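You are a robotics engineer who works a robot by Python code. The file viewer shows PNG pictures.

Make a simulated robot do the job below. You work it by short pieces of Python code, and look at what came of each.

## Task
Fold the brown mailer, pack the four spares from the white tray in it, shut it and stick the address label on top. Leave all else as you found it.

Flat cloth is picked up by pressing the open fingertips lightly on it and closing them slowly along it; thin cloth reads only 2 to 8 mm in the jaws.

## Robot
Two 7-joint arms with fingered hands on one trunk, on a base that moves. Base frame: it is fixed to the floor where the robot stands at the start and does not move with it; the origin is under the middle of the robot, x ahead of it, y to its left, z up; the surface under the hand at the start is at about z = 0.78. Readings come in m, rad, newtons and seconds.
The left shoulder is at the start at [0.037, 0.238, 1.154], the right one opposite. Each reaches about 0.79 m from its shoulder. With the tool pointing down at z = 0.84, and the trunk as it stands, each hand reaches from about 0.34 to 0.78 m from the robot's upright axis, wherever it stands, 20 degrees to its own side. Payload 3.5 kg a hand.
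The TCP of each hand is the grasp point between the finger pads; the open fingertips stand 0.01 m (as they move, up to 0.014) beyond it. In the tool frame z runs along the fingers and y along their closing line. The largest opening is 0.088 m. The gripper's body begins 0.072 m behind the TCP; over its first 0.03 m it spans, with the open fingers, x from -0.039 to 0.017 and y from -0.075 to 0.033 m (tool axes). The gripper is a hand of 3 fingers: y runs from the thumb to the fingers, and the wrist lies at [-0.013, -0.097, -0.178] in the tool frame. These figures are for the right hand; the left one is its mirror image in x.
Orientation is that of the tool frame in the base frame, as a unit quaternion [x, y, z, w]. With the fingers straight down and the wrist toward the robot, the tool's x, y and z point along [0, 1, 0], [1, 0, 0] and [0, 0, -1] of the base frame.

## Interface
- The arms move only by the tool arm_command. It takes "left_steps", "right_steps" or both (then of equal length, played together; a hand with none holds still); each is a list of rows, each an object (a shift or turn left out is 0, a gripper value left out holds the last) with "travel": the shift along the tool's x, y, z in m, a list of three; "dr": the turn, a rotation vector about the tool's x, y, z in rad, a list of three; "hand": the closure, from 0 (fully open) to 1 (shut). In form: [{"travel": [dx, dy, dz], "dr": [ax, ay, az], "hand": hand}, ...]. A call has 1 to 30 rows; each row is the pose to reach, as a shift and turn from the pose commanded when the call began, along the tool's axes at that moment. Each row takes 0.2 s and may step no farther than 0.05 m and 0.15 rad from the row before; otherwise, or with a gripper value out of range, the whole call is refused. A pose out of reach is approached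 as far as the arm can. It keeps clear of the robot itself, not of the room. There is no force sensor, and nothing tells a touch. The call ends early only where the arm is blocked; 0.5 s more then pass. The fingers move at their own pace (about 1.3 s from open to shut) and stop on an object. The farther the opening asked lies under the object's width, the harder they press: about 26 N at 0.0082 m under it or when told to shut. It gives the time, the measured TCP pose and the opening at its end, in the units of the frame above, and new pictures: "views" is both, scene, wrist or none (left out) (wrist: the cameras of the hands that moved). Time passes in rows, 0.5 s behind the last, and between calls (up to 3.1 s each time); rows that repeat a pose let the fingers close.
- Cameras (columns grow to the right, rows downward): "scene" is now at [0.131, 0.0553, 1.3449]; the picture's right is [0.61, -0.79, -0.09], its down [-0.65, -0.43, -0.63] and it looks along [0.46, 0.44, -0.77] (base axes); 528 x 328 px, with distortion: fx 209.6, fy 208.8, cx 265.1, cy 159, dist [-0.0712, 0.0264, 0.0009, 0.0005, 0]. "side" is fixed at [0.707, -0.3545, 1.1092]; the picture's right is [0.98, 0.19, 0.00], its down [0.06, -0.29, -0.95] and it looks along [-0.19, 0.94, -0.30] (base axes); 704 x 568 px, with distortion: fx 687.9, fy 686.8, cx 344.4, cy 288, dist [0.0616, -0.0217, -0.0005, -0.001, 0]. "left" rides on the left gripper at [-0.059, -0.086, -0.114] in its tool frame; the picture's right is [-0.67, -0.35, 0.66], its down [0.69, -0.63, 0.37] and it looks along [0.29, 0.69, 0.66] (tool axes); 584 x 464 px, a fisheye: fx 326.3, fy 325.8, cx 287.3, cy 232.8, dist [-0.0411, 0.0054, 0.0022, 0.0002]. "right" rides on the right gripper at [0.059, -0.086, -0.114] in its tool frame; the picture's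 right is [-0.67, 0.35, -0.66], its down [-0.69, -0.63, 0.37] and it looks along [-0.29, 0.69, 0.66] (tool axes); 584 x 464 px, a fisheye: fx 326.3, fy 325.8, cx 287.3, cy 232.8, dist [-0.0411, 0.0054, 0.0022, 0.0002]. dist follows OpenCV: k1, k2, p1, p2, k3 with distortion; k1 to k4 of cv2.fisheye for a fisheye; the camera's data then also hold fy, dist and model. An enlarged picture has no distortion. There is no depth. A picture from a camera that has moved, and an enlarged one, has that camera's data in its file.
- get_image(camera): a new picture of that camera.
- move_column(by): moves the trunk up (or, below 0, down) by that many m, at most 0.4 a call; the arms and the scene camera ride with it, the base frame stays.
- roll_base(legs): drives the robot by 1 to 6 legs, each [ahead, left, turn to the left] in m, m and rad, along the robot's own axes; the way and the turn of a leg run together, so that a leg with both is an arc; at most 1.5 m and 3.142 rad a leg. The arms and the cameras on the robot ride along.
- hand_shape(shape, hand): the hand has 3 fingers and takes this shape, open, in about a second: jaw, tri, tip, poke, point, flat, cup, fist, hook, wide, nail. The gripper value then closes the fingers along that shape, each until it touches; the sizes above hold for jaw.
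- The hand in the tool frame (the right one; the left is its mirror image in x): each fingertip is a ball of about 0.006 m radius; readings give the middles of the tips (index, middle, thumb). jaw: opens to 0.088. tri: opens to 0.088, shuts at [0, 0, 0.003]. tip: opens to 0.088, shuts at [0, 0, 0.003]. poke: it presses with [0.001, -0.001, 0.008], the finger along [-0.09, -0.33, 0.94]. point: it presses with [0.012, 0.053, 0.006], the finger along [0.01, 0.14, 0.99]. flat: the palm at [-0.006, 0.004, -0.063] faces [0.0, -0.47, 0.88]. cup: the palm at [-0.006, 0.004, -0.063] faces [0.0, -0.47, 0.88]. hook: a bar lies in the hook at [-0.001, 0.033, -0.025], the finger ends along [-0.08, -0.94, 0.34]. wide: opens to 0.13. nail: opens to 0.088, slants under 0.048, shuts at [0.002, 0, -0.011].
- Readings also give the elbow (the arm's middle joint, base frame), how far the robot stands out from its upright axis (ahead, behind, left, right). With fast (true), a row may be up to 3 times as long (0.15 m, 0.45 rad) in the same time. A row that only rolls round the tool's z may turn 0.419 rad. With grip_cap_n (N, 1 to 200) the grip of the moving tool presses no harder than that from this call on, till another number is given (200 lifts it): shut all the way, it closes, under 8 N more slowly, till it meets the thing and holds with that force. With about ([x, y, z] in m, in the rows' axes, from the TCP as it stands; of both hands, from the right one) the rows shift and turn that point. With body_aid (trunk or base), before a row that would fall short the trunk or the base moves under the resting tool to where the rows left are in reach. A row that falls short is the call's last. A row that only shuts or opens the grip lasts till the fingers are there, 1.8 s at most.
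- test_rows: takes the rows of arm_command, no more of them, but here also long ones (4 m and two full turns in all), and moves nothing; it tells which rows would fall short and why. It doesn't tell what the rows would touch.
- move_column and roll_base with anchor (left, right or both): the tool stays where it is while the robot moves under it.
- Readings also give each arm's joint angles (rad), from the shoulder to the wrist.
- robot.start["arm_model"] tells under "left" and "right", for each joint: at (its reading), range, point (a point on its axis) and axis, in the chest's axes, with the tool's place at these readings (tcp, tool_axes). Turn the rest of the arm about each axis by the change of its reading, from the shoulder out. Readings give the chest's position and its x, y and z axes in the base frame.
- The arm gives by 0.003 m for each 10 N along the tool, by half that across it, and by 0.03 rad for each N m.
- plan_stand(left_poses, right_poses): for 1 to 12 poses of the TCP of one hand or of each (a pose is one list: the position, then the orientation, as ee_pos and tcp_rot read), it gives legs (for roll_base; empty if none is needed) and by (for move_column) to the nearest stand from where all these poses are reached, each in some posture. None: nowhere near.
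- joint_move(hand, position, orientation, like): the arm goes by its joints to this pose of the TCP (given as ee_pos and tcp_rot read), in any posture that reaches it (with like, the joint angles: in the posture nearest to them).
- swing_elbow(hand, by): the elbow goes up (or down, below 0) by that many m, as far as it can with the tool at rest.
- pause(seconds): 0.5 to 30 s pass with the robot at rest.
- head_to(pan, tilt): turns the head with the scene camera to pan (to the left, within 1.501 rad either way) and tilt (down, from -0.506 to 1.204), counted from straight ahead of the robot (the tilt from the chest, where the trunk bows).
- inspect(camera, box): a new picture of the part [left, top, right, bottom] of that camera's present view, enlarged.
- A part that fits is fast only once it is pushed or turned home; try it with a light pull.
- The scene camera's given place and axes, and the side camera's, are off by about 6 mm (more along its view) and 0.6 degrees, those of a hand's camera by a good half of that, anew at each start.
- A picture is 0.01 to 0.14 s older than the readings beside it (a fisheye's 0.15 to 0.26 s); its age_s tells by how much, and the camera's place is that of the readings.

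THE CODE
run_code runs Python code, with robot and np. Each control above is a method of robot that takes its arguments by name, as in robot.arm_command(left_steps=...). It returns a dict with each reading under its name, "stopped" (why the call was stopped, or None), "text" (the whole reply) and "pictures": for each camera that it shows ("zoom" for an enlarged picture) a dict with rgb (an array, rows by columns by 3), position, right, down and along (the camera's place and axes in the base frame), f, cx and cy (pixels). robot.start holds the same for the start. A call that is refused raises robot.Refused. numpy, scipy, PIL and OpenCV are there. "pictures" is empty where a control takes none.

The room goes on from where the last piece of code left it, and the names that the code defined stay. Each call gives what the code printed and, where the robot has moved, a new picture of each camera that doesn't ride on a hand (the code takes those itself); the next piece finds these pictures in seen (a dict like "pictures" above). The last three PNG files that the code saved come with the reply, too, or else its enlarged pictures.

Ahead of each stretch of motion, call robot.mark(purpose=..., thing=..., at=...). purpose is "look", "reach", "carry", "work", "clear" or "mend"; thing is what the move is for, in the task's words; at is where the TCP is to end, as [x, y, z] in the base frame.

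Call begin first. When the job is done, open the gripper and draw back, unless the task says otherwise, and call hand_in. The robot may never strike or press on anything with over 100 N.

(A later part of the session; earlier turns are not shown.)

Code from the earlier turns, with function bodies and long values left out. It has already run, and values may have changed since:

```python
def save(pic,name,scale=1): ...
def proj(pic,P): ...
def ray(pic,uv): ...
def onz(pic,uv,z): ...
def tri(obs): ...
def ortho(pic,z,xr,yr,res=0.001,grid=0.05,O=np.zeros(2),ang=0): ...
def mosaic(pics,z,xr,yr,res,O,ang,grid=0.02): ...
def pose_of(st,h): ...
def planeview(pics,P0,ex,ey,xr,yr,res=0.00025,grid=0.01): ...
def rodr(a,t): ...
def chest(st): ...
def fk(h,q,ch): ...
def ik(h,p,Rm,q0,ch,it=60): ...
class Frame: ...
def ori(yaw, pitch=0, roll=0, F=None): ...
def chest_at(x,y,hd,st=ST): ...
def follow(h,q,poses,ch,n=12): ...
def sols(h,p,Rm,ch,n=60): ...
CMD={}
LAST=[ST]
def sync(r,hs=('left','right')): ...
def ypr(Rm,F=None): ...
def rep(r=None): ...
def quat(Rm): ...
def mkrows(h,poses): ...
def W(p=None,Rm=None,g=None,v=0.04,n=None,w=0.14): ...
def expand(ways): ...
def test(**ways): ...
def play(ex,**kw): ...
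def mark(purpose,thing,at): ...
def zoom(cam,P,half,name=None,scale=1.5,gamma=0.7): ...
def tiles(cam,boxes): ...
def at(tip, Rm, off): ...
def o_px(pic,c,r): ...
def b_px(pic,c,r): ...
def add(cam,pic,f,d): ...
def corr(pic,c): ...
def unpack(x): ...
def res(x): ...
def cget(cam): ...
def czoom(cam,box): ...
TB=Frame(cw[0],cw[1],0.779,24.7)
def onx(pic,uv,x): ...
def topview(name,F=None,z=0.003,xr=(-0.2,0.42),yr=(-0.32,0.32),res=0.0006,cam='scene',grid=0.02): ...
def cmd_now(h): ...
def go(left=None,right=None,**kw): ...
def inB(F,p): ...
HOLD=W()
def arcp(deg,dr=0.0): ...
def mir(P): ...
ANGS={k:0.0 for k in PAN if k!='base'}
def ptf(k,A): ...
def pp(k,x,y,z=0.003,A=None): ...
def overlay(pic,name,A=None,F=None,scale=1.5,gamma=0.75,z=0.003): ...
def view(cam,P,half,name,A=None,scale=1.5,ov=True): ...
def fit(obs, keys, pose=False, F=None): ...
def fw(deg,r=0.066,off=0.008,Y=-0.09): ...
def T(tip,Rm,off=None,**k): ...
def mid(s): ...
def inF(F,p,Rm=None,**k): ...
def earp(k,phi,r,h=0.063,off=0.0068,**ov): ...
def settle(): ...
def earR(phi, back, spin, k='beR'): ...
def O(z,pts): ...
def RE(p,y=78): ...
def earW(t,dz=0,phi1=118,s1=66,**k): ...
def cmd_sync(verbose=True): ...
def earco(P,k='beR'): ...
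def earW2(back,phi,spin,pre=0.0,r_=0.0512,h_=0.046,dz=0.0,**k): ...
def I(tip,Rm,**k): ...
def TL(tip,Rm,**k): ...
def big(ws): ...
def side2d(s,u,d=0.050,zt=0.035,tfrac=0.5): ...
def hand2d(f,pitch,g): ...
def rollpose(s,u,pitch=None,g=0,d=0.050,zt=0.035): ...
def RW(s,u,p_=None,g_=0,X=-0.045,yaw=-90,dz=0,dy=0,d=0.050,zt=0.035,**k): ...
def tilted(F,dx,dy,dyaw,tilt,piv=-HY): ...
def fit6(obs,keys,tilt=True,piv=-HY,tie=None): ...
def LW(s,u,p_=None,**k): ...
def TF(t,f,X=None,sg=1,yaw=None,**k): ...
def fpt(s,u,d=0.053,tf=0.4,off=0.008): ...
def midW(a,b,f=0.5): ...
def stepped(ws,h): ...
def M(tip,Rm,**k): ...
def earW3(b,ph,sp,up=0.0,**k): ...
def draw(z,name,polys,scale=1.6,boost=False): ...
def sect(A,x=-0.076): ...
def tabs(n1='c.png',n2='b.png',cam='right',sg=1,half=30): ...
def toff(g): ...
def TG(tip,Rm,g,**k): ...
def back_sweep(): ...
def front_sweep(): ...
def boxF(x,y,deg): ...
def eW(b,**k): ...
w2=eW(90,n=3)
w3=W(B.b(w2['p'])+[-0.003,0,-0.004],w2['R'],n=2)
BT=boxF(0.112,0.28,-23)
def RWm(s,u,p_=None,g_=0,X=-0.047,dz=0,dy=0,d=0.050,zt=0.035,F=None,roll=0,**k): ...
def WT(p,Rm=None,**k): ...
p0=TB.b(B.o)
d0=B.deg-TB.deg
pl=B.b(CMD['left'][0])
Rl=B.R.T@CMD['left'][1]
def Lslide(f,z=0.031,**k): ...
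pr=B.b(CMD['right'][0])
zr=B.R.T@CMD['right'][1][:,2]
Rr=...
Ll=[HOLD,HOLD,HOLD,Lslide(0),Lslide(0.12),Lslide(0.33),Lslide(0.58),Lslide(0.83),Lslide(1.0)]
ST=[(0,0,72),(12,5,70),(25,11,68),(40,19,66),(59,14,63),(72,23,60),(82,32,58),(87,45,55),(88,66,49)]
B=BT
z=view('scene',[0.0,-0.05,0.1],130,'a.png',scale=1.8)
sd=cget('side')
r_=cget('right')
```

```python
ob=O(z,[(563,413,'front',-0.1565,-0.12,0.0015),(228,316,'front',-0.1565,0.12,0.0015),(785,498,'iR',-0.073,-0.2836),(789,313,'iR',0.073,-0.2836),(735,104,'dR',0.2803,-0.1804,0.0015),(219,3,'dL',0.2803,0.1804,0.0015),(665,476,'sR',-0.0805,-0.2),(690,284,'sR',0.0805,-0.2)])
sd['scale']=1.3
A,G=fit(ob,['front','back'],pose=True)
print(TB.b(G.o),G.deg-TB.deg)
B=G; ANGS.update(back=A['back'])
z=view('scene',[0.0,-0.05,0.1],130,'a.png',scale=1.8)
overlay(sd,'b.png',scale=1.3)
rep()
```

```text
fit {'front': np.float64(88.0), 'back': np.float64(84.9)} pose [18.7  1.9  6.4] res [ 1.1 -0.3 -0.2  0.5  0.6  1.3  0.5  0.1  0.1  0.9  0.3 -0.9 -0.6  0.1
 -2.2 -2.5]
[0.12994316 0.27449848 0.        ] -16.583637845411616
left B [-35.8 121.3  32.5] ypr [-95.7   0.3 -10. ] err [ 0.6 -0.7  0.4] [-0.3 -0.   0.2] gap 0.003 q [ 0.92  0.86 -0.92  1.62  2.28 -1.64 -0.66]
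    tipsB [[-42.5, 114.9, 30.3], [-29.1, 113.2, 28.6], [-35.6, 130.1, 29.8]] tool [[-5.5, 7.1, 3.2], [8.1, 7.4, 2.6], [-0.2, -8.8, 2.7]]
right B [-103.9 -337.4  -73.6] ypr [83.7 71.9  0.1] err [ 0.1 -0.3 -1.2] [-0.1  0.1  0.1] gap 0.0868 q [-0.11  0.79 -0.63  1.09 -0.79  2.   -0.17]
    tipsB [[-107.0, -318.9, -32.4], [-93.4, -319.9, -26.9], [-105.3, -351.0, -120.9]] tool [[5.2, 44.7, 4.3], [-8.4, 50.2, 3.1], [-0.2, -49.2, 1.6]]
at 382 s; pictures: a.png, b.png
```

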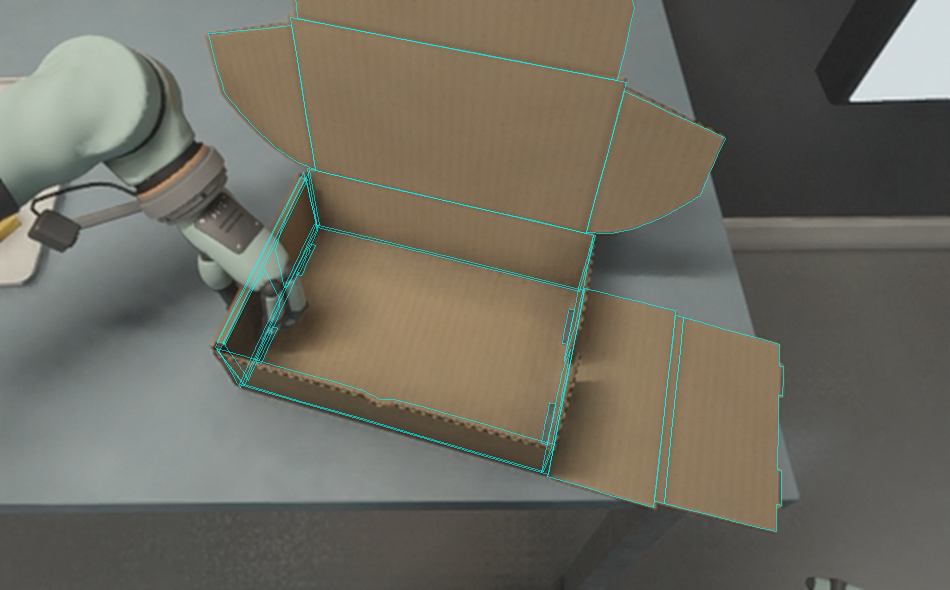

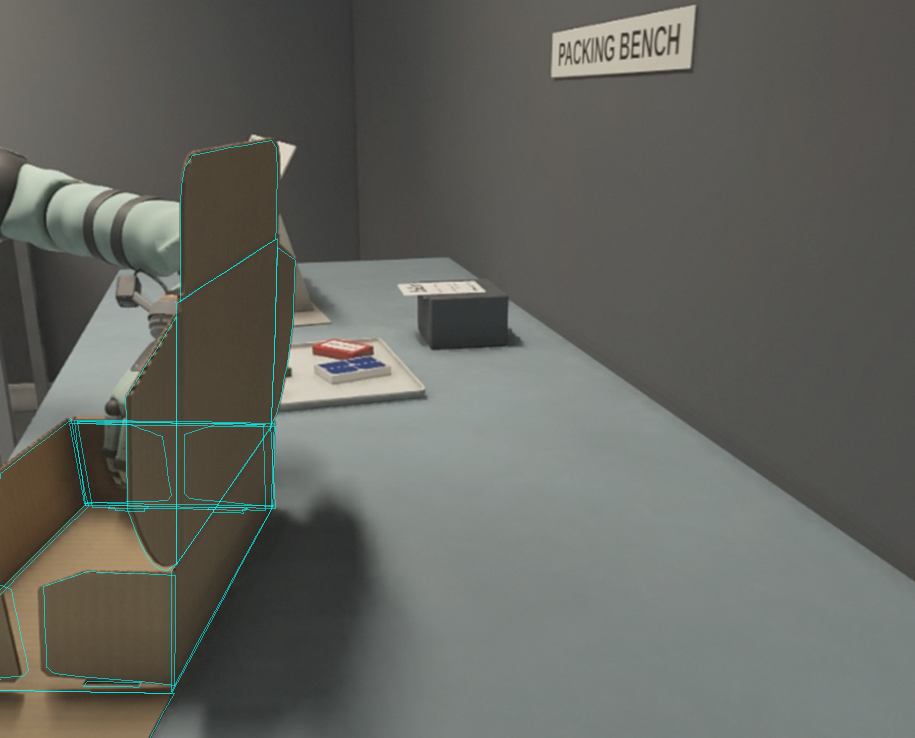

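```python
def WF(F,p,Rm=None,**k):
    w=W([0,0,0],Rm,**k); w['p']=F.w(p); return w
l1=WF(BT,[-0.0364,0.122,0.032],ori(-96,0,-10,F=BT),n=3)
l2=[WF(BT,[-0.036,0.120,0.034],ori(-93,0,-10,F=BT),g=0.62,n=2),WF(BT,[-0.027,0.119,0.09],ori(-88,0,-8,F=BT),g=0.6,v=0.03),
    WF(BT,[-0.018,0.10,0.108],ori(-80,0,-5,F=BT),g=0.7,v=0.03),WF(BT,[-0.003,0.06,0.10],ori(-70,0,-2,F=BT),g=0.9),WF(BT,[0.008,0.038,0.06],ori(-63,0,0,F=BT),g=1.0),WF(BT,[0.01,0.035,0.022],ori(-62,0,0,F=BT),v=0.03),WF(BT,[0.01,0.035,0.003],v=0.007)]
test(left=[l1]+l2)
mark('carry','mailer',B.b(l1['p']))
go(left=[l1])
B=BT
z=view('scene',[0.0,-0.05,0.1],130,'a.png',scale=1.8)
```

```text
TEST rows 18 every row is in reach
left fingertips at the last pose, as now bent (base frame): [[0.361, 0.184, 0.778], [0.373, 0.191, 0.779], [0.358, 0.201, 0.779]]
left B [-40.1 124.   31.2] ypr [-1.022e+02  1.000e-01 -1.000e+01] err [ 1.2 -1.5 -0.8] [-0.1  0.   0.3] gap 0.003 q [ 0.94  0.85 -0.95  1.59  2.33 -1.72 -0.72]
    tipsB [[-48.2, 117.3, 29.8], [-33.9, 116.1, 28.3], [-40.3, 133.3, 29.1]] tool [[-6.2, 8.2, 2.5], [8.1, 6.4, 1.5], [-1.8, -9.1, 2.4]]
right B [-101.5 -338.7  -74.5] ypr [83.6 71.8  0.2] err [ 2.5 -1.7 -2.1] [-0.2  0.2 -0. ] gap 0.0868 q [-0.11  0.79 -0.63  1.09 -0.79  2.   -0.16]
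    tipsB [[-104.5, -320.2, -33.4], [-90.9, -321.1, -27.8], [-103.0, -352.5, -121.7]] tool [[5.2, 44.7, 4.3], [-8.4, 50.2, 3.1], [-0.2, -49.2, 1.6]]
rebased left [ 0.6 -0.3 -1. ] 0.05 resid 1.0
at 383 s; pictures: scene, side, a.png
```

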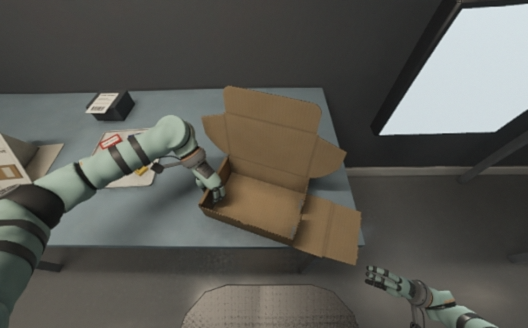

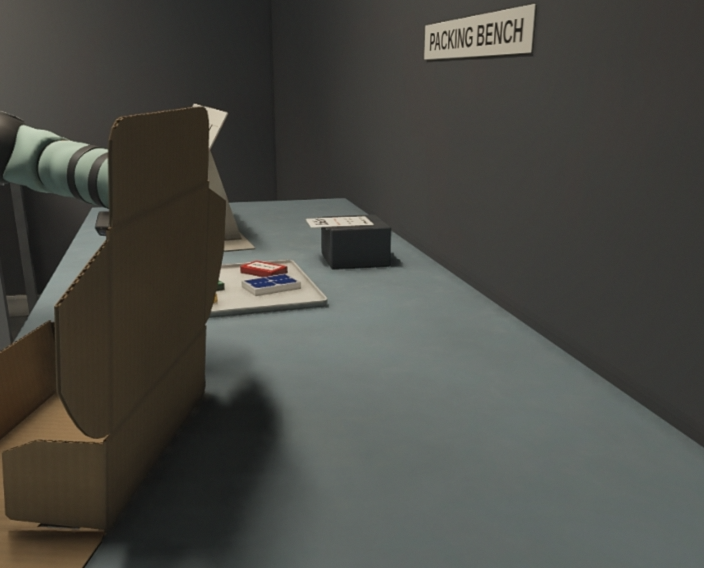

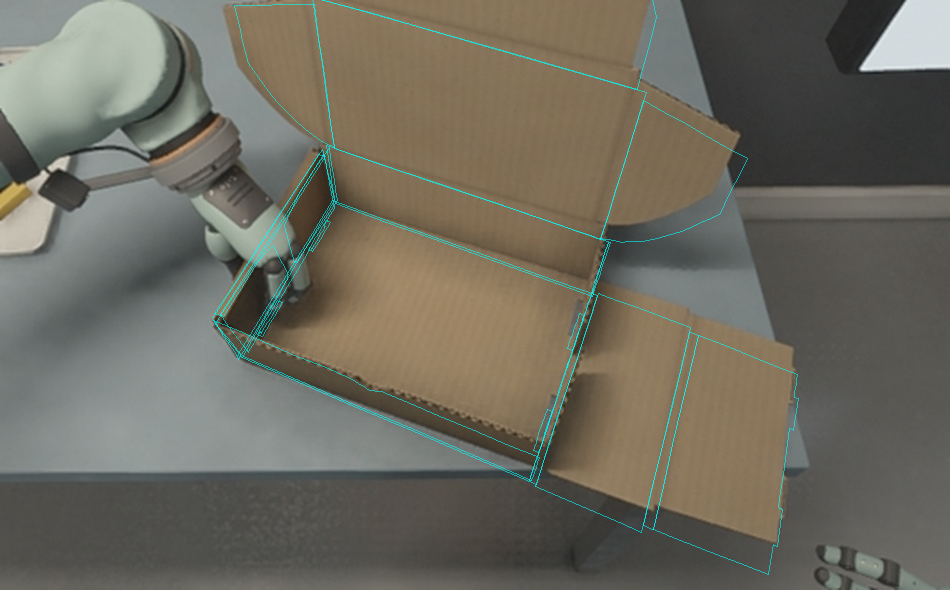

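```python
sh=TB.R@np.array([-0.006,0,0])
l1=WF(BT,[-0.0364,0.122,0.032],ori(-99,0,-10,F=BT),n=2); l1['p']=l1['p']+sh
for w in l2: w['p']=w['p']+sh
l2[0]['R']=ori(-96,0,-10,F=BT)
mark('carry','mailer',B.b(l1['p']))
go(left=[l1,W(g=0.62,n=1)])
mark('reach','floor of the mailer',B.b(l2[-1]['p']))
go(left=l2[1:])
z=view('scene',[0.0,-0.05,0.1],130,'a.png',scale=1.8)
l_=cget('left'); overlay(l_,'b.png',scale=1.6); l_['scale']=1.6
r_=cget('right'); overlay(r_,'c.png',scale=1.6); r_['scale']=1.6
```

```text
left B [-43. 119.  32.] ypr [-99.1   0.2 -10.3] err [-1.  -0.7  0. ] [-0.1  0.4 -0.1] gap 0.0315 q [ 0.94  0.85 -0.96  1.61  2.35 -1.76 -0.74]
    tipsB [[-51.9, 97.3, 28.4], [-37.8, 95.0, 27.0], [-39.8, 142.7, 29.1]] tool [[-4.7, 22.8, 4.6], [9.7, 22.9, 3.4], [-0.1, -23.9, 2.9]]
right B [ -44.4 -345.8  -74.5] ypr [90.  71.8  0.2] err [ 2.6 -1.2 -2.1] [-0.2  0.2 -0. ] gap 0.0868 q [-0.11  0.79 -0.63  1.09 -0.79  2.   -0.16]
    tipsB [[-49.4, -327.7, -33.4], [-35.8, -327.1, -27.8], [-44.3, -359.6, -121.7]] tool [[5.2, 44.7, 4.3], [-8.4, 50.2, 3.1], [-0.2, -49.2, 1.6]]
left B [ 4.6 27.9 12.4] ypr [-62.2   0.4   0. ] err [ 0.2 -4.7  9.4] [-0.3 -0.2 -0.2] gap 0.0 q [ 0.81  0.75 -0.95  1.86  1.56 -1.17 -0.14]
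    tipsB [[-0.2, 26.7, 10.2], [13.4, 33.7, 10.6], [7.3, 28.1, 11.3]] tool [[-4.9, -1.2, 2.2], [10.4, -1.0, 1.8], [2.4, 1.1, 1.1]]
right B [ -46.3 -344.8  -74.2] ypr [89.9 71.9  0.1] err [ 0.7 -0.2 -1.8] [-0.1  0.1 -0.1] gap 0.0868 q [-0.1   0.78 -0.64  1.08 -0.79  2.01 -0.17]
    tipsB [[-51.4, -326.9, -33.0], [-37.8, -326.3, -27.5], [-46.2, -358.6, -121.5]] tool [[5.2, 44.7, 4.3], [-8.4, 50.2, 3.1], [-0.2, -49.2, 1.6]]
at 388 s; pictures: scene, side, a.png, b.png, c.png
```

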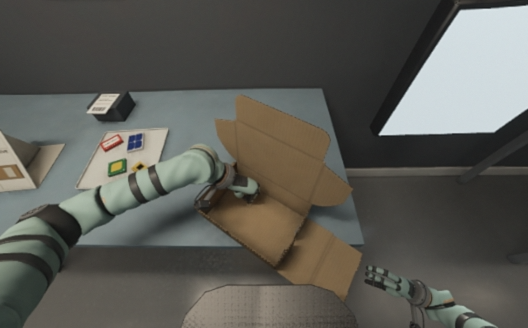

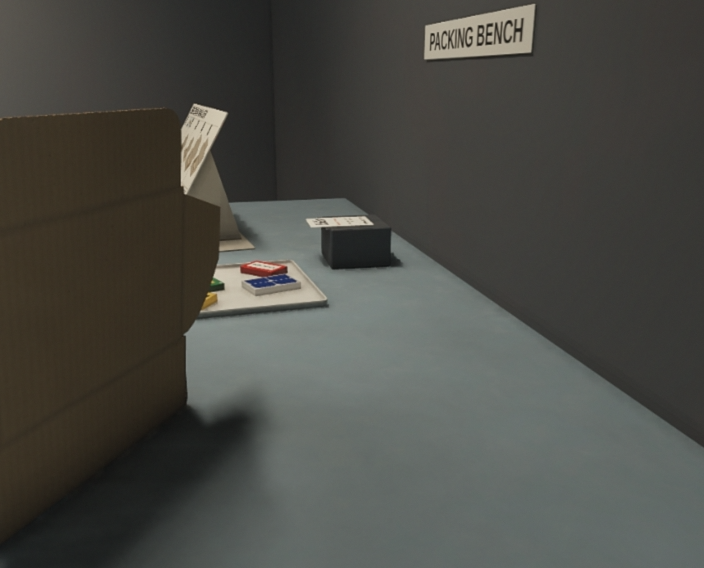

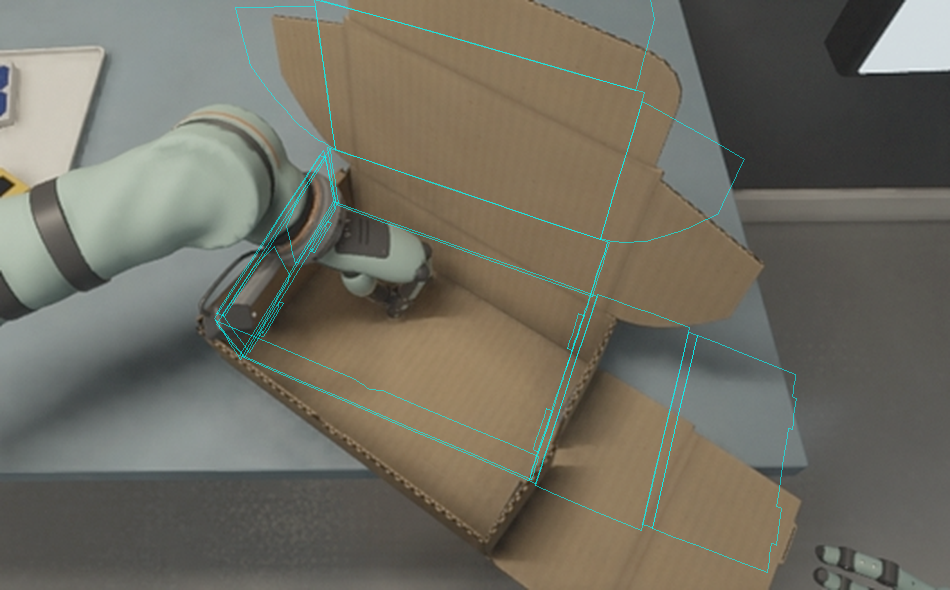

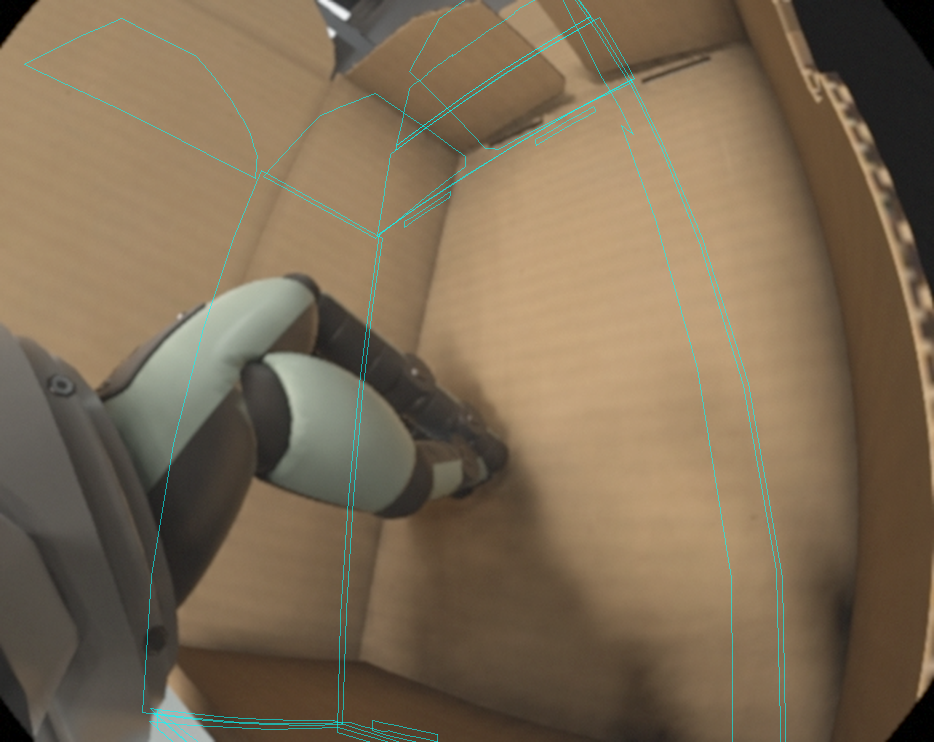

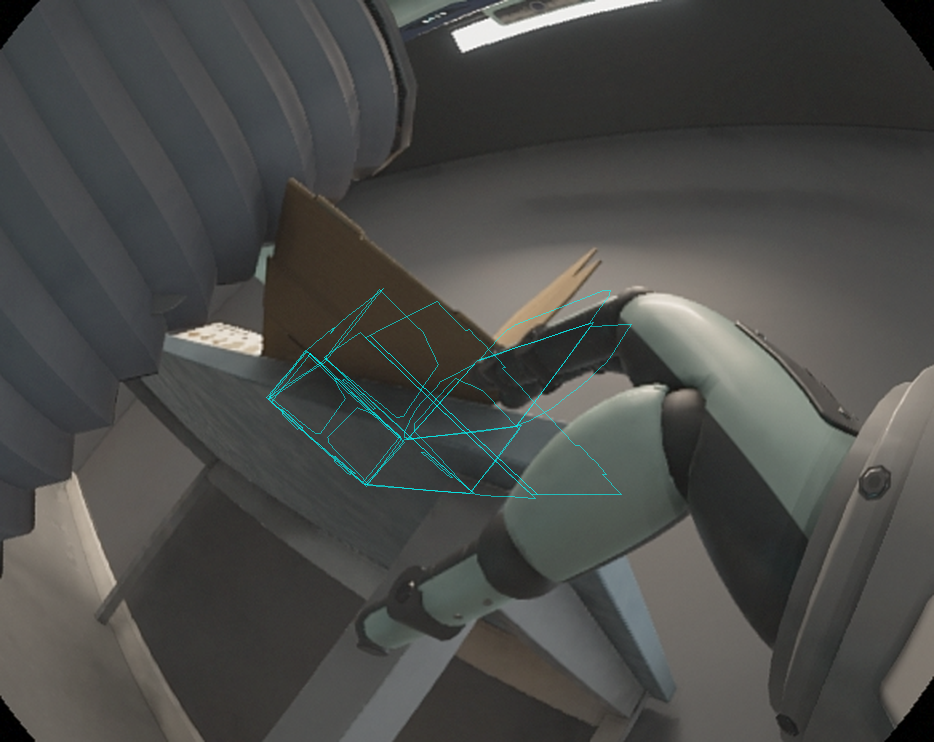

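```python
ob=O(z,[(488,545,'front',-0.1565,-0.12,0.0015),(198,328,'front',-0.1565,0.12,0.0015),(801,501,'iR',0.073,-0.2836),(763,265,'dR',0.2803,-0.1804,0.0015),(273,16,'dL',0.2803,0.1804,0.0015),(695,424,'sR',0.0805,-0.2),(616,319,'back',0.157,-0.12,0.0015)])
ob+=O(l_,[(643,80,'base',-0.0258,-0.1164),(709,58,'base',-0.0578,-0.1164),(488,144,'base',0.0578,-0.1164)])
ob+=O(r_,[(292,179,'iR',-0.073,-0.2836,0.0015)])
A,G,H=fit6(ob,['front','back','sR'])
print(TB.b(G.o),G.deg-TB.deg)
B=G
z=view('scene',[0.0,-0.05,0.05],140,'a.png',scale=1.8)
overlay(l_,'b.png',scale=1.6); overlay(r_,'c.png',scale=1.6)
rep(); print(LAST[0]['chest position'],LAST[0]['trunk travel left (down, up)'],LAST[0]['robot x, y, heading'])
```

```text
pose [-34.4  -7.4 -11.3  -0.2] {'front': 86.3, 'back': 84.7, 'sR': -0.1} res [0, -2, 0, 3, 2, 0, 2, 0, 0, 1, -1, 0, 2, 0, -1, 3, 0, 2, 3, 4, -2, -2]
[0.07744236 0.28657634 0.        ] -34.34394178966596
left B [31.3 42.4 12.4] ypr [-50.8   0.4   0. ] err [ 1.1 -4.6  9.4] [-0.3 -0.2 -0.2] gap 0.0 q [ 0.81  0.75 -0.95  1.86  1.56 -1.17 -0.14]
    tipsB [[26.8, 40.2, 10.2], [38.7, 49.7, 10.6], [33.9, 43.0, 11.3]] tool [[-4.9, -1.2, 2.2], [10.4, -1.0, 1.8], [2.4, 1.1, 1.1]]
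right B [  54.6 -333.1  -74.2] ypr [1.013e+02 7.190e+01 1.000e-01] err [ 0.7 -0.1 -1.8] [-0.1  0.1 -0.1] gap 0.0868 q [-0.1   0.78 -0.64  1.08 -0.79  2.01 -0.17]
    tipsB [[46.1, -316.5, -33.0], [59.3, -313.3, -27.5], [57.4, -346.6, -121.5]] tool [[5.2, 44.7, 4.3], [-8.4, 50.2, 3.1], [-0.2, -49.2, 1.6]]
[0.0199, -0.0266, 1.1499] [-0.226, 0.229] [0.0115, -0.0291, 0.43]
at 388 s; pictures: a.png, b.png, c.png
```

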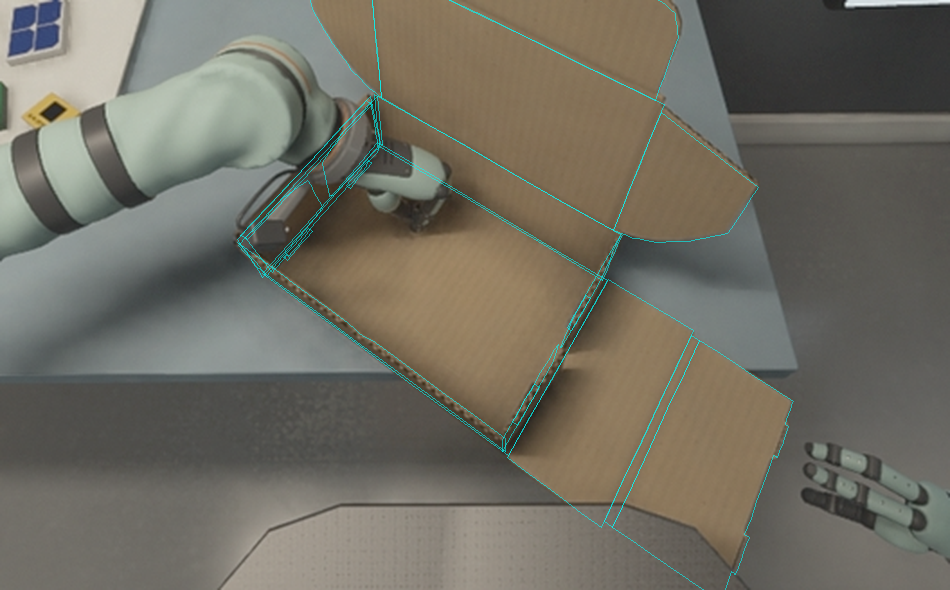

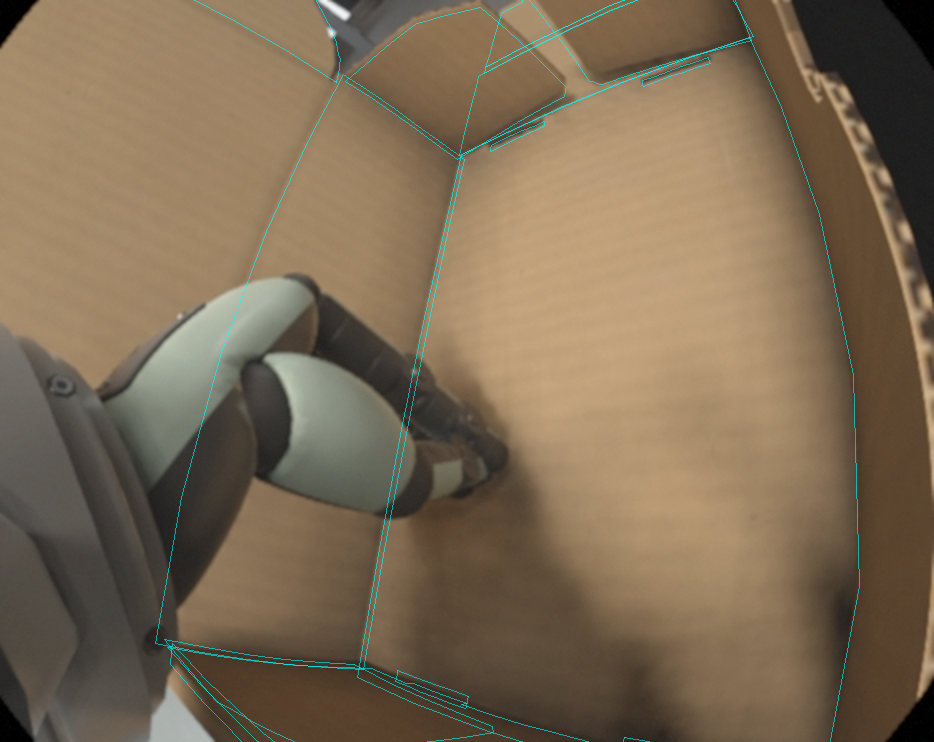

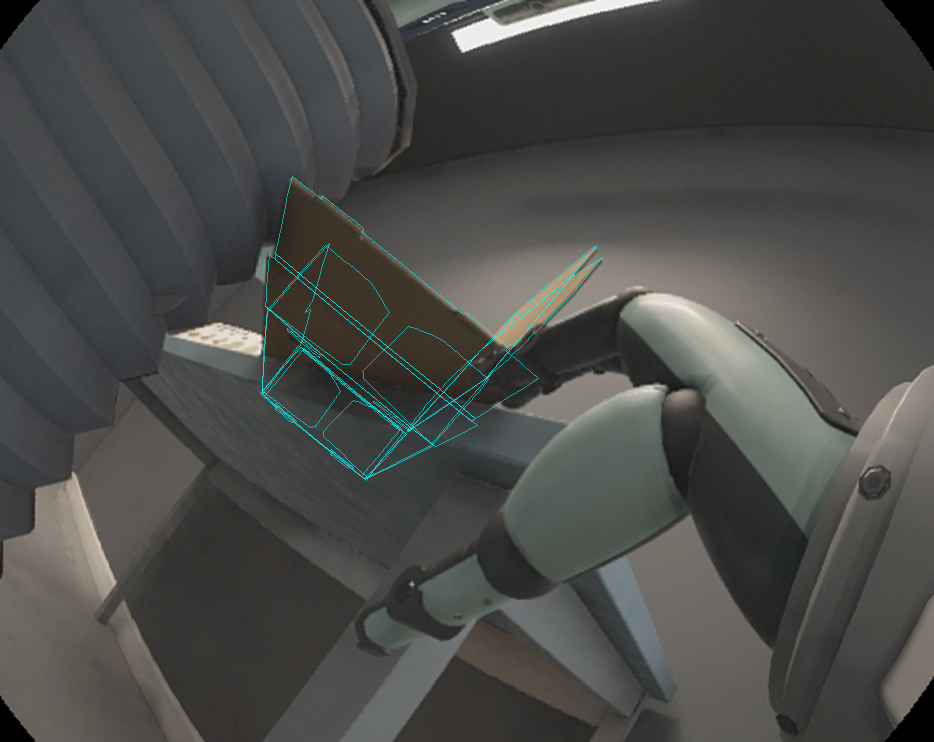

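```python
ANGS.update(front=86.3,back=84.7,feR=88)
ST=[(0,0,72),(14,3,70),(29,7,68),(44,10,66),(59,14,63),(72,23,60),(82,32,58),(87,45,55),(88,66,49)]
for X in (-0.04,-0.03,-0.015):
    ws=[RWm(0,0,72,dy=0.05,dz=-0.02,X=X)]+[RWm(*s,X=X) for s in ST]
    for u,ty,tz in [(90,0.137,0.038),(115,0.136,0.035),(140,0.135,0.032),(160,0.134,0.03)]:
        ws.append(TF([ty,tz],fpt(87,u,0.056),X=X,sg=-1))
    ws+=[W([X,-0.12,0.031],ori(90,0)),W([-0.047,-0.12,0.027],ori(90,0,22)),W([-0.047,-0.12,0.003],ori(90,0,22))]
    print(X); r=test(right=big(ws))
for w in ws: print(np.round(B.b(w['p'])*1000,1),ypr(w['R']),w['g'],np.round(TB.b(w['p'])*1000))
```

```text
-0.04
TEST rows 17 every row is in reach
right fingertips at the last pose, as now bent (base frame): [[0.254, 0.085, 0.78], [0.268, 0.087, 0.776], [0.244, -0.01, 0.781]]
-0.03
TEST rows 17 every row is in reach
right fingertips at the last pose, as now bent (base frame): [[0.254, 0.085, 0.78], [0.268, 0.087, 0.776], [0.244, -0.01, 0.781]]
-0.015
TEST rows 17 every row is in reach
right fingertips at the last pose, as now bent (base frame): [[0.254, 0.085, 0.78], [0.268, 0.087, 0.776], [0.244, -0.01, 0.781]]
[ -15.  -324.6  -72.4] [90. 72.  0.] 0.0 [-118.   27.  -72.]
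[ -15.  -274.6  -52.4] [90. 72.  0.] 0.0 [-90.  68. -52.]
[ -15.  -273.6  -16.5] [90. 70.  0.] 0.0 [-89.  69. -16.]
[ -15.  -261.8   20.5] [90. 68.  0.] 0.0 [-83.  79.  20.]
[ -15.  -240.8   51.4] [90. 66.  0.] 0.0 [-71.  96.  51.]
[ -15.  -212.1   75.7] [90. 63.  0.] 0.0 [-55. 120.  76.]
[ -15.  -177.8   89.5] [90. 60.  0.] 0.0 [-35. 148.  89.]
[ -15.  -148.    91.6] [90. 58.  0.] 0.0 [-18. 173.  92.]
[ -15.  -127.8   86.8] [90. 55. -0.] 0.0 [ -7. 190.  87.]
[ -15.  -115.5   76.2] [90. 49.  0.] 0.0 [ -0. 200.  76.]
[ -15.  -104.2   68.2] [90.  39.4  0. ] 0.12398274557900224 [  6. 209.  68.]
[ -15.  -103.1   54.4] [90.  26.8  0. ] 0.26988734336147324 [  7. 210.  54.]
[ -15.  -107.1   41.7] [90.  14.3  0. ] 0.46930155242194016 [  5. 207.  42.]
[ -15.  -113.3   33.9] [90.   3.8  0. ] 0.6638377209335433 [  1. 201.  34.]
[ -15. -120.   31.] [90. -0.  0.] None [ -3. 196.  31.]
[ -47. -120.   27.] [90. -0. 22.] None [-29. 214.  27.]
[ -47. -120.    3.] [90. -0. 22.] None [-29. 214.   3.]
at 388 s; pictures: scene, side
```

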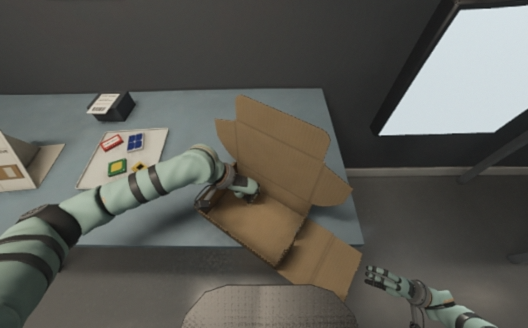

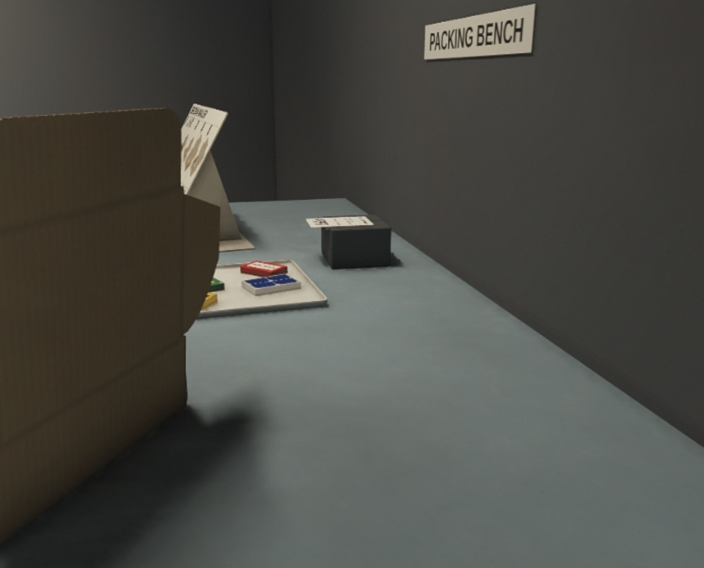

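```python
XR=-0.025
ap=[W([0.01,-0.315,-0.078],ori(95,72),v=0.03),RWm(0,0,72,dy=0.005,dz=-0.02,X=XR,v=0.025)]
up=[RWm(*s,X=XR,v=0.014) for s in ST[:6]]
mark('work','right side wall of the mailer',B.b(up[-1]['p']))
go(left=[HOLD],right=ap+up)
A=dict(ANGS,sR=72,tR=11.5,iR=11.5)
z=view('scene',[-0.02,-0.13,0.07],100,'a.png',A,scale=1.8)
l_=cget('left'); overlay(l_,'b.png',A,scale=1.6); l_['scale']=1.6
r_=cget('right'); overlay(r_,'c.png',A,scale=1.6); r_['scale']=1.6
```

```text
left B [29.9 44.6 12.4] ypr [-50.7   0.2   0.2] err [-0.3 -2.4  9.4] [-0.  -0.3 -0. ] gap 0.0 q [ 0.81  0.75 -0.95  1.86  1.56 -1.17 -0.14]
    tipsB [[24.0, 44.7, 11.3], [37.4, 49.0, 10.0], [31.9, 42.7, 13.0]] tool [[-4.5, -3.9, 1.1], [8.6, 1.3, 2.4], [0.4, 2.7, -0.6]]
right B [ -25.5 -178.5   88.9] ypr [89.9 60.2 -0.1] err [-0.5 -0.6 -0.6] [ 0.2 -0.1 -0.1] gap 0.087 q [-0.42  0.86 -0.55  2.31 -0.33  0.48  0.4 ]
    tipsB [[-30.8, -153.5, 127.5], [-15.9, -150.0, 130.1], [-25.3, -201.5, 45.4]] tool [[5.3, 45.9, 2.5], [-9.6, 49.9, 4.3], [-0.2, -49.2, 1.6]]
at 394 s; pictures: scene, side, a.png, b.png, c.png
```

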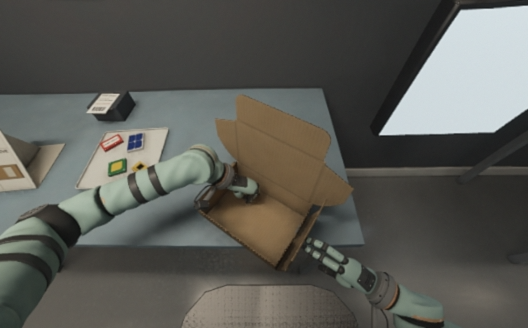

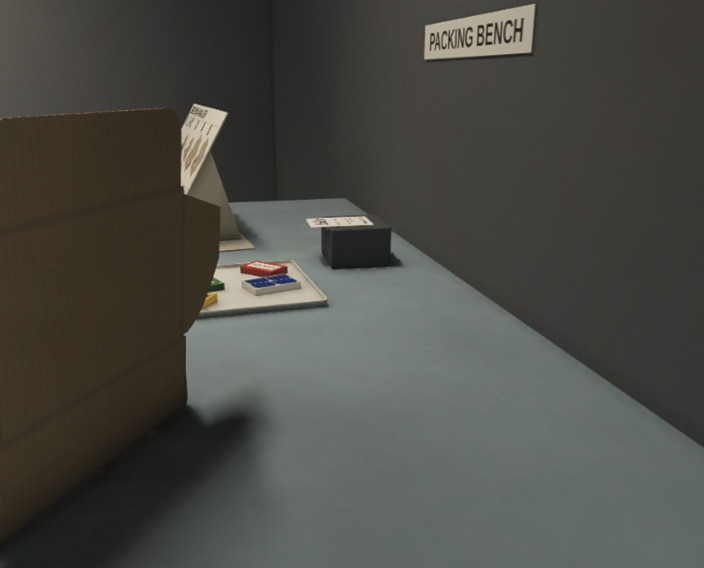

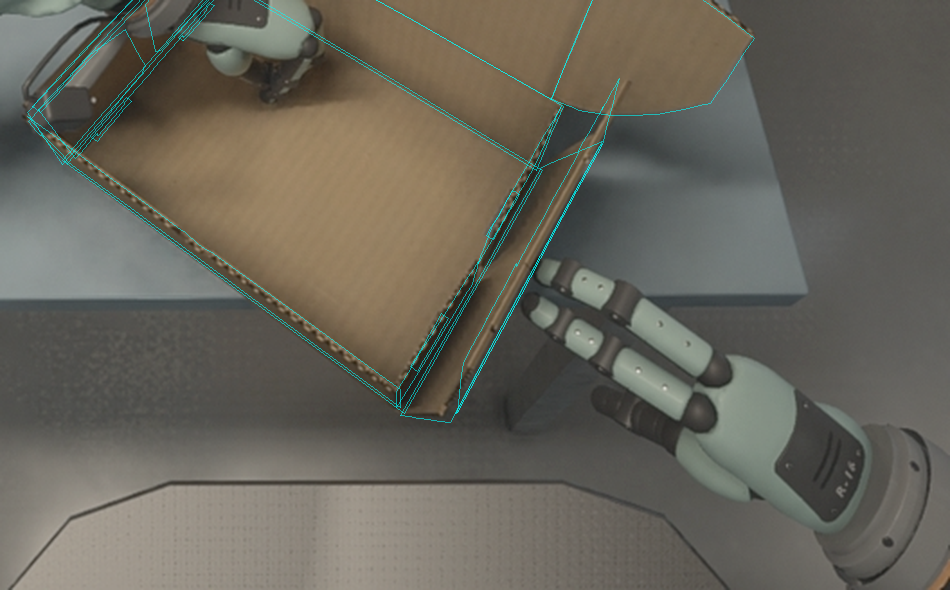

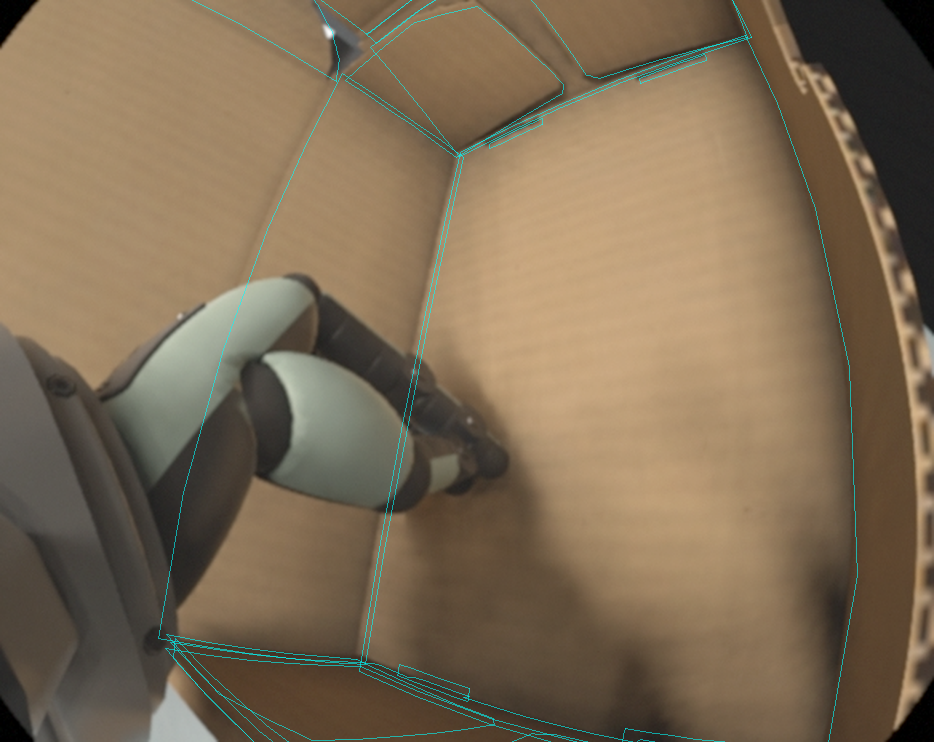

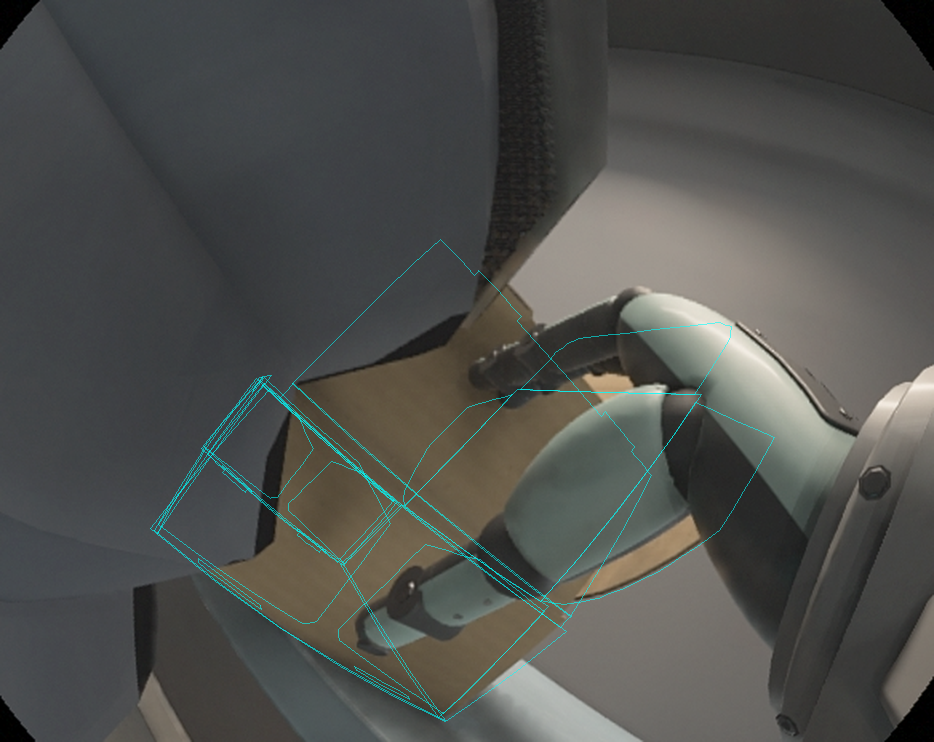

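```python
print(LAST[0]['text'][-900:])
print('cam T',TB.b(np.array(r_['position'])),'B',B.b(np.array(r_['position'])))
print('chest',TB.b(np.array(LAST[0]['chest position'])),'elbow',TB.b(np.array(LAST[0]['right_elbow'])))
for uv in [(262,548),(290,420),(295,385),(460,320),(490,240),(495,100),(607,160),(607,5),(255,555),(190,572),(135,590),(150,700)]:
    o,d=ray(r_,np.array(uv)/1.6) if isinstance(ray(r_,np.array(uv)/1.6),tuple) else (None,ray(r_,np.array(uv)/1.6))
    d=TB.R.T@np.ravel(d); print(uv,np.round(d,3),'az',round(np.degrees(np.arctan2(d[1],d[0])),1),'el',round(np.degrees(np.arcsin(d[2]/np.linalg.norm(d))),1))
save(r_,'c.png',1.6)
```

```text
0.0024], [0.0004, 0.0027, -0.0006]]
left_joint angles: [0.806, 0.75, -0.948, 1.857, 1.559, -1.169, -0.145]
left_elbow: [0.0811, 0.4399, 0.9773]
right_ee_pos: [0.2643, -0.0217, 0.8679]
right_tcp_rot: [0.073, 0.862, 0.5, 0.043]
right_finger_gap: 0.087
right_shape: jaw
right_fingertips: [[0.0053, 0.0459, 0.0025], [-0.0096, 0.0499, 0.0043], [-0.0002, -0.0492, 0.0016]]
right_joint angles: [-0.424, 0.857, -0.548, 2.307, -0.333, 0.482, 0.398]
right_elbow: [0.1325, -0.472, 0.9638]
left joints allow a turn about the tool's z of: [4.014, -2.094]
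right joints allow a turn about the tool's z of: [1.222, -1.745]
trunk travel left (down, up): [-0.226, 0.229]
robot x, y, heading: [0.0115, -0.0291, 0.43]
stands out: [0.464, 0.264, 0.467, 0.53]
chest position: [0.0205, -0.0252, 1.1493]
chest axes: [[0.901, 0.4115, -0.1373], [-0.4154, 0.9096, 0.0003], [0.125, 0.0567, 0.9905]]
head pan, tilt: [0.0, 0.799]
cam T [-0.17409697  0.0738061   0.07192382] B [-0.0876511  -0.31758541  0.07192382]
chest [-0.26725346  0.25230976  0.3703    ] elbow [-0.35220355 -0.20041281  0.1848    ]
(262, 548) [ 0.717  0.66  -0.224] az 42.6 el -12.9
(290, 420) [ 0.652  0.759 -0.003] az 49.3 el -0.2
(295, 385) [0.622 0.781 0.053] az 51.5 el 3.0
(460, 320) [0.69  0.634 0.351] az 42.6 el 20.5
(490, 240) [0.601 0.632 0.489] az 46.5 el 29.3
(495, 100) [0.381 0.658 0.649] az 59.9 el 40.5
(607, 160) [0.525 0.48  0.703] az 42.4 el 44.7
(607, 5) [0.252 0.486 0.837] az 62.6 el 56.8
(255, 555) [ 0.713  0.658 -0.243] az 42.7 el -14.0
(190, 572) [ 0.638  0.686 -0.348] az 47.1 el -20.4
(135, 590) [ 0.568  0.695 -0.44 ] az 50.7 el -26.1
(150, 700) [ 0.616  0.544 -0.57 ] az 41.5 el -34.7
at 394 s; pictures: c.png
```

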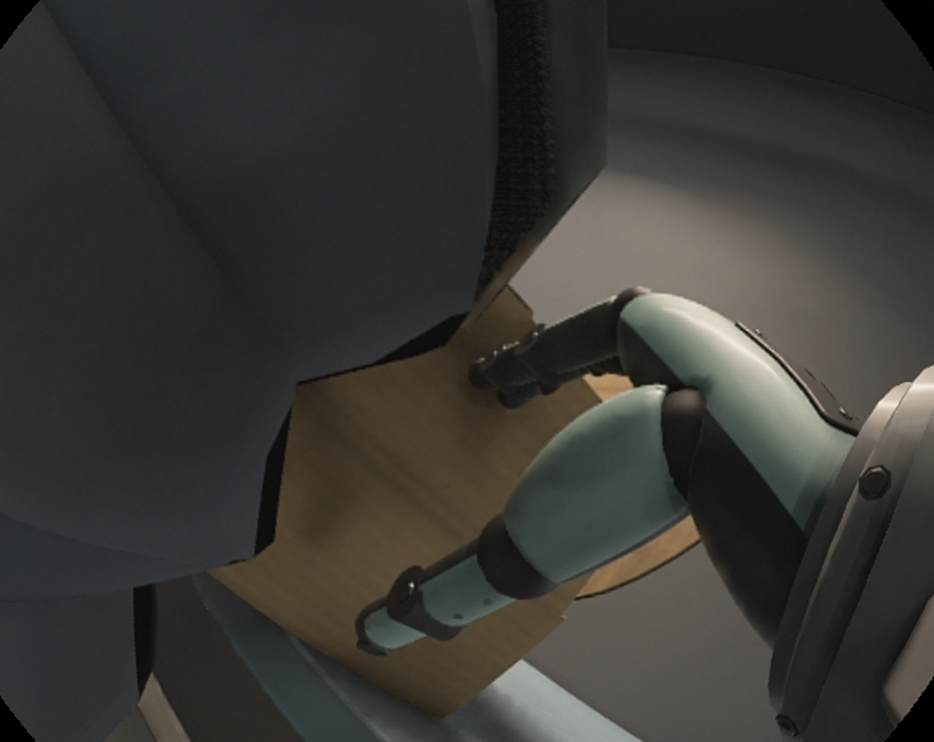

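```python
mark('work','right side wall of the mailer',B.b(CMD['right'][0]))
r=robot.roll_base(legs=[[-0.05,0.03,0]],anchor='both'); LAST[0]=r
print(r['text'][:300]); cmd_sync(); rep(r); print(r['robot x, y, heading'])
A=dict(ANGS,sR=75,tR=7,iR=7)
z=view('scene',[-0.02,-0.13,0.07],100,'a.png',A,scale=1.8)
l_=cget('left'); overlay(l_,'b.png',A,scale=1.6); l_['scale']=1.6
r_=cget('right'); overlay(r_,'c.png',A,scale=1.6); r_['scale']=1.6
```

```text
clock: 396.3
left_ee_pos: [0.3565, 0.1887, 0.7914]
left_tcp_rot: [0.967, 0.254, 0.003, 0.002]
left_finger_gap: 0.0
left_shape: jaw
left_fingertips: [[-0.0045, -0.0039, 0.0011], [0.0086, 0.0013, 0.0024], [0.0004, 0.0027, -0.0006]]
left_joint angles: [0.922, 0.616, -0.955, 1.614, 1.627, -1.183, -0.234
rebased left [ 1.4 -1.6  8.8] 0.33 resid 0.9
rebased right [-0.4 -1.1  0.5] 0.24 resid 1.0
left B [30.1 44.4 12.4] ypr [-50.9   0.3   0.3] err [-1.5 -1.   0.6] [ 0.  -0.1 -0.1] gap 0.0 q [ 0.92  0.62 -0.96  1.61  1.63 -1.18 -0.23]
    tipsB [[24.2, 44.6, 11.3], [37.7, 48.8, 10.0], [32.2, 42.6, 13.0]] tool [[-4.5, -3.9, 1.1], [8.6, 1.3, 2.4], [0.4, 2.7, -0.6]]
right B [ -26.2 -178.7   89.4] ypr [89.8 60.2 -0.1] err [-0.8  0.3 -0.6] [ 0.  -0.1 -0.1] gap 0.087 q [-0.3   0.92 -0.48  2.22 -0.26  0.52  0.49]
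    tipsB [[-31.4, -153.7, 128.0], [-16.9, -150.5, 131.1], [-26.0, -201.7, 45.9]] tool [[5.3, 45.9, 2.5], [-9.2, 50.2, 3.8], [-0.2, -49.2, 1.6]]
[-0.0487, -0.0264, 0.426]
at 396 s; pictures: scene, side, a.png, b.png, c.png
```

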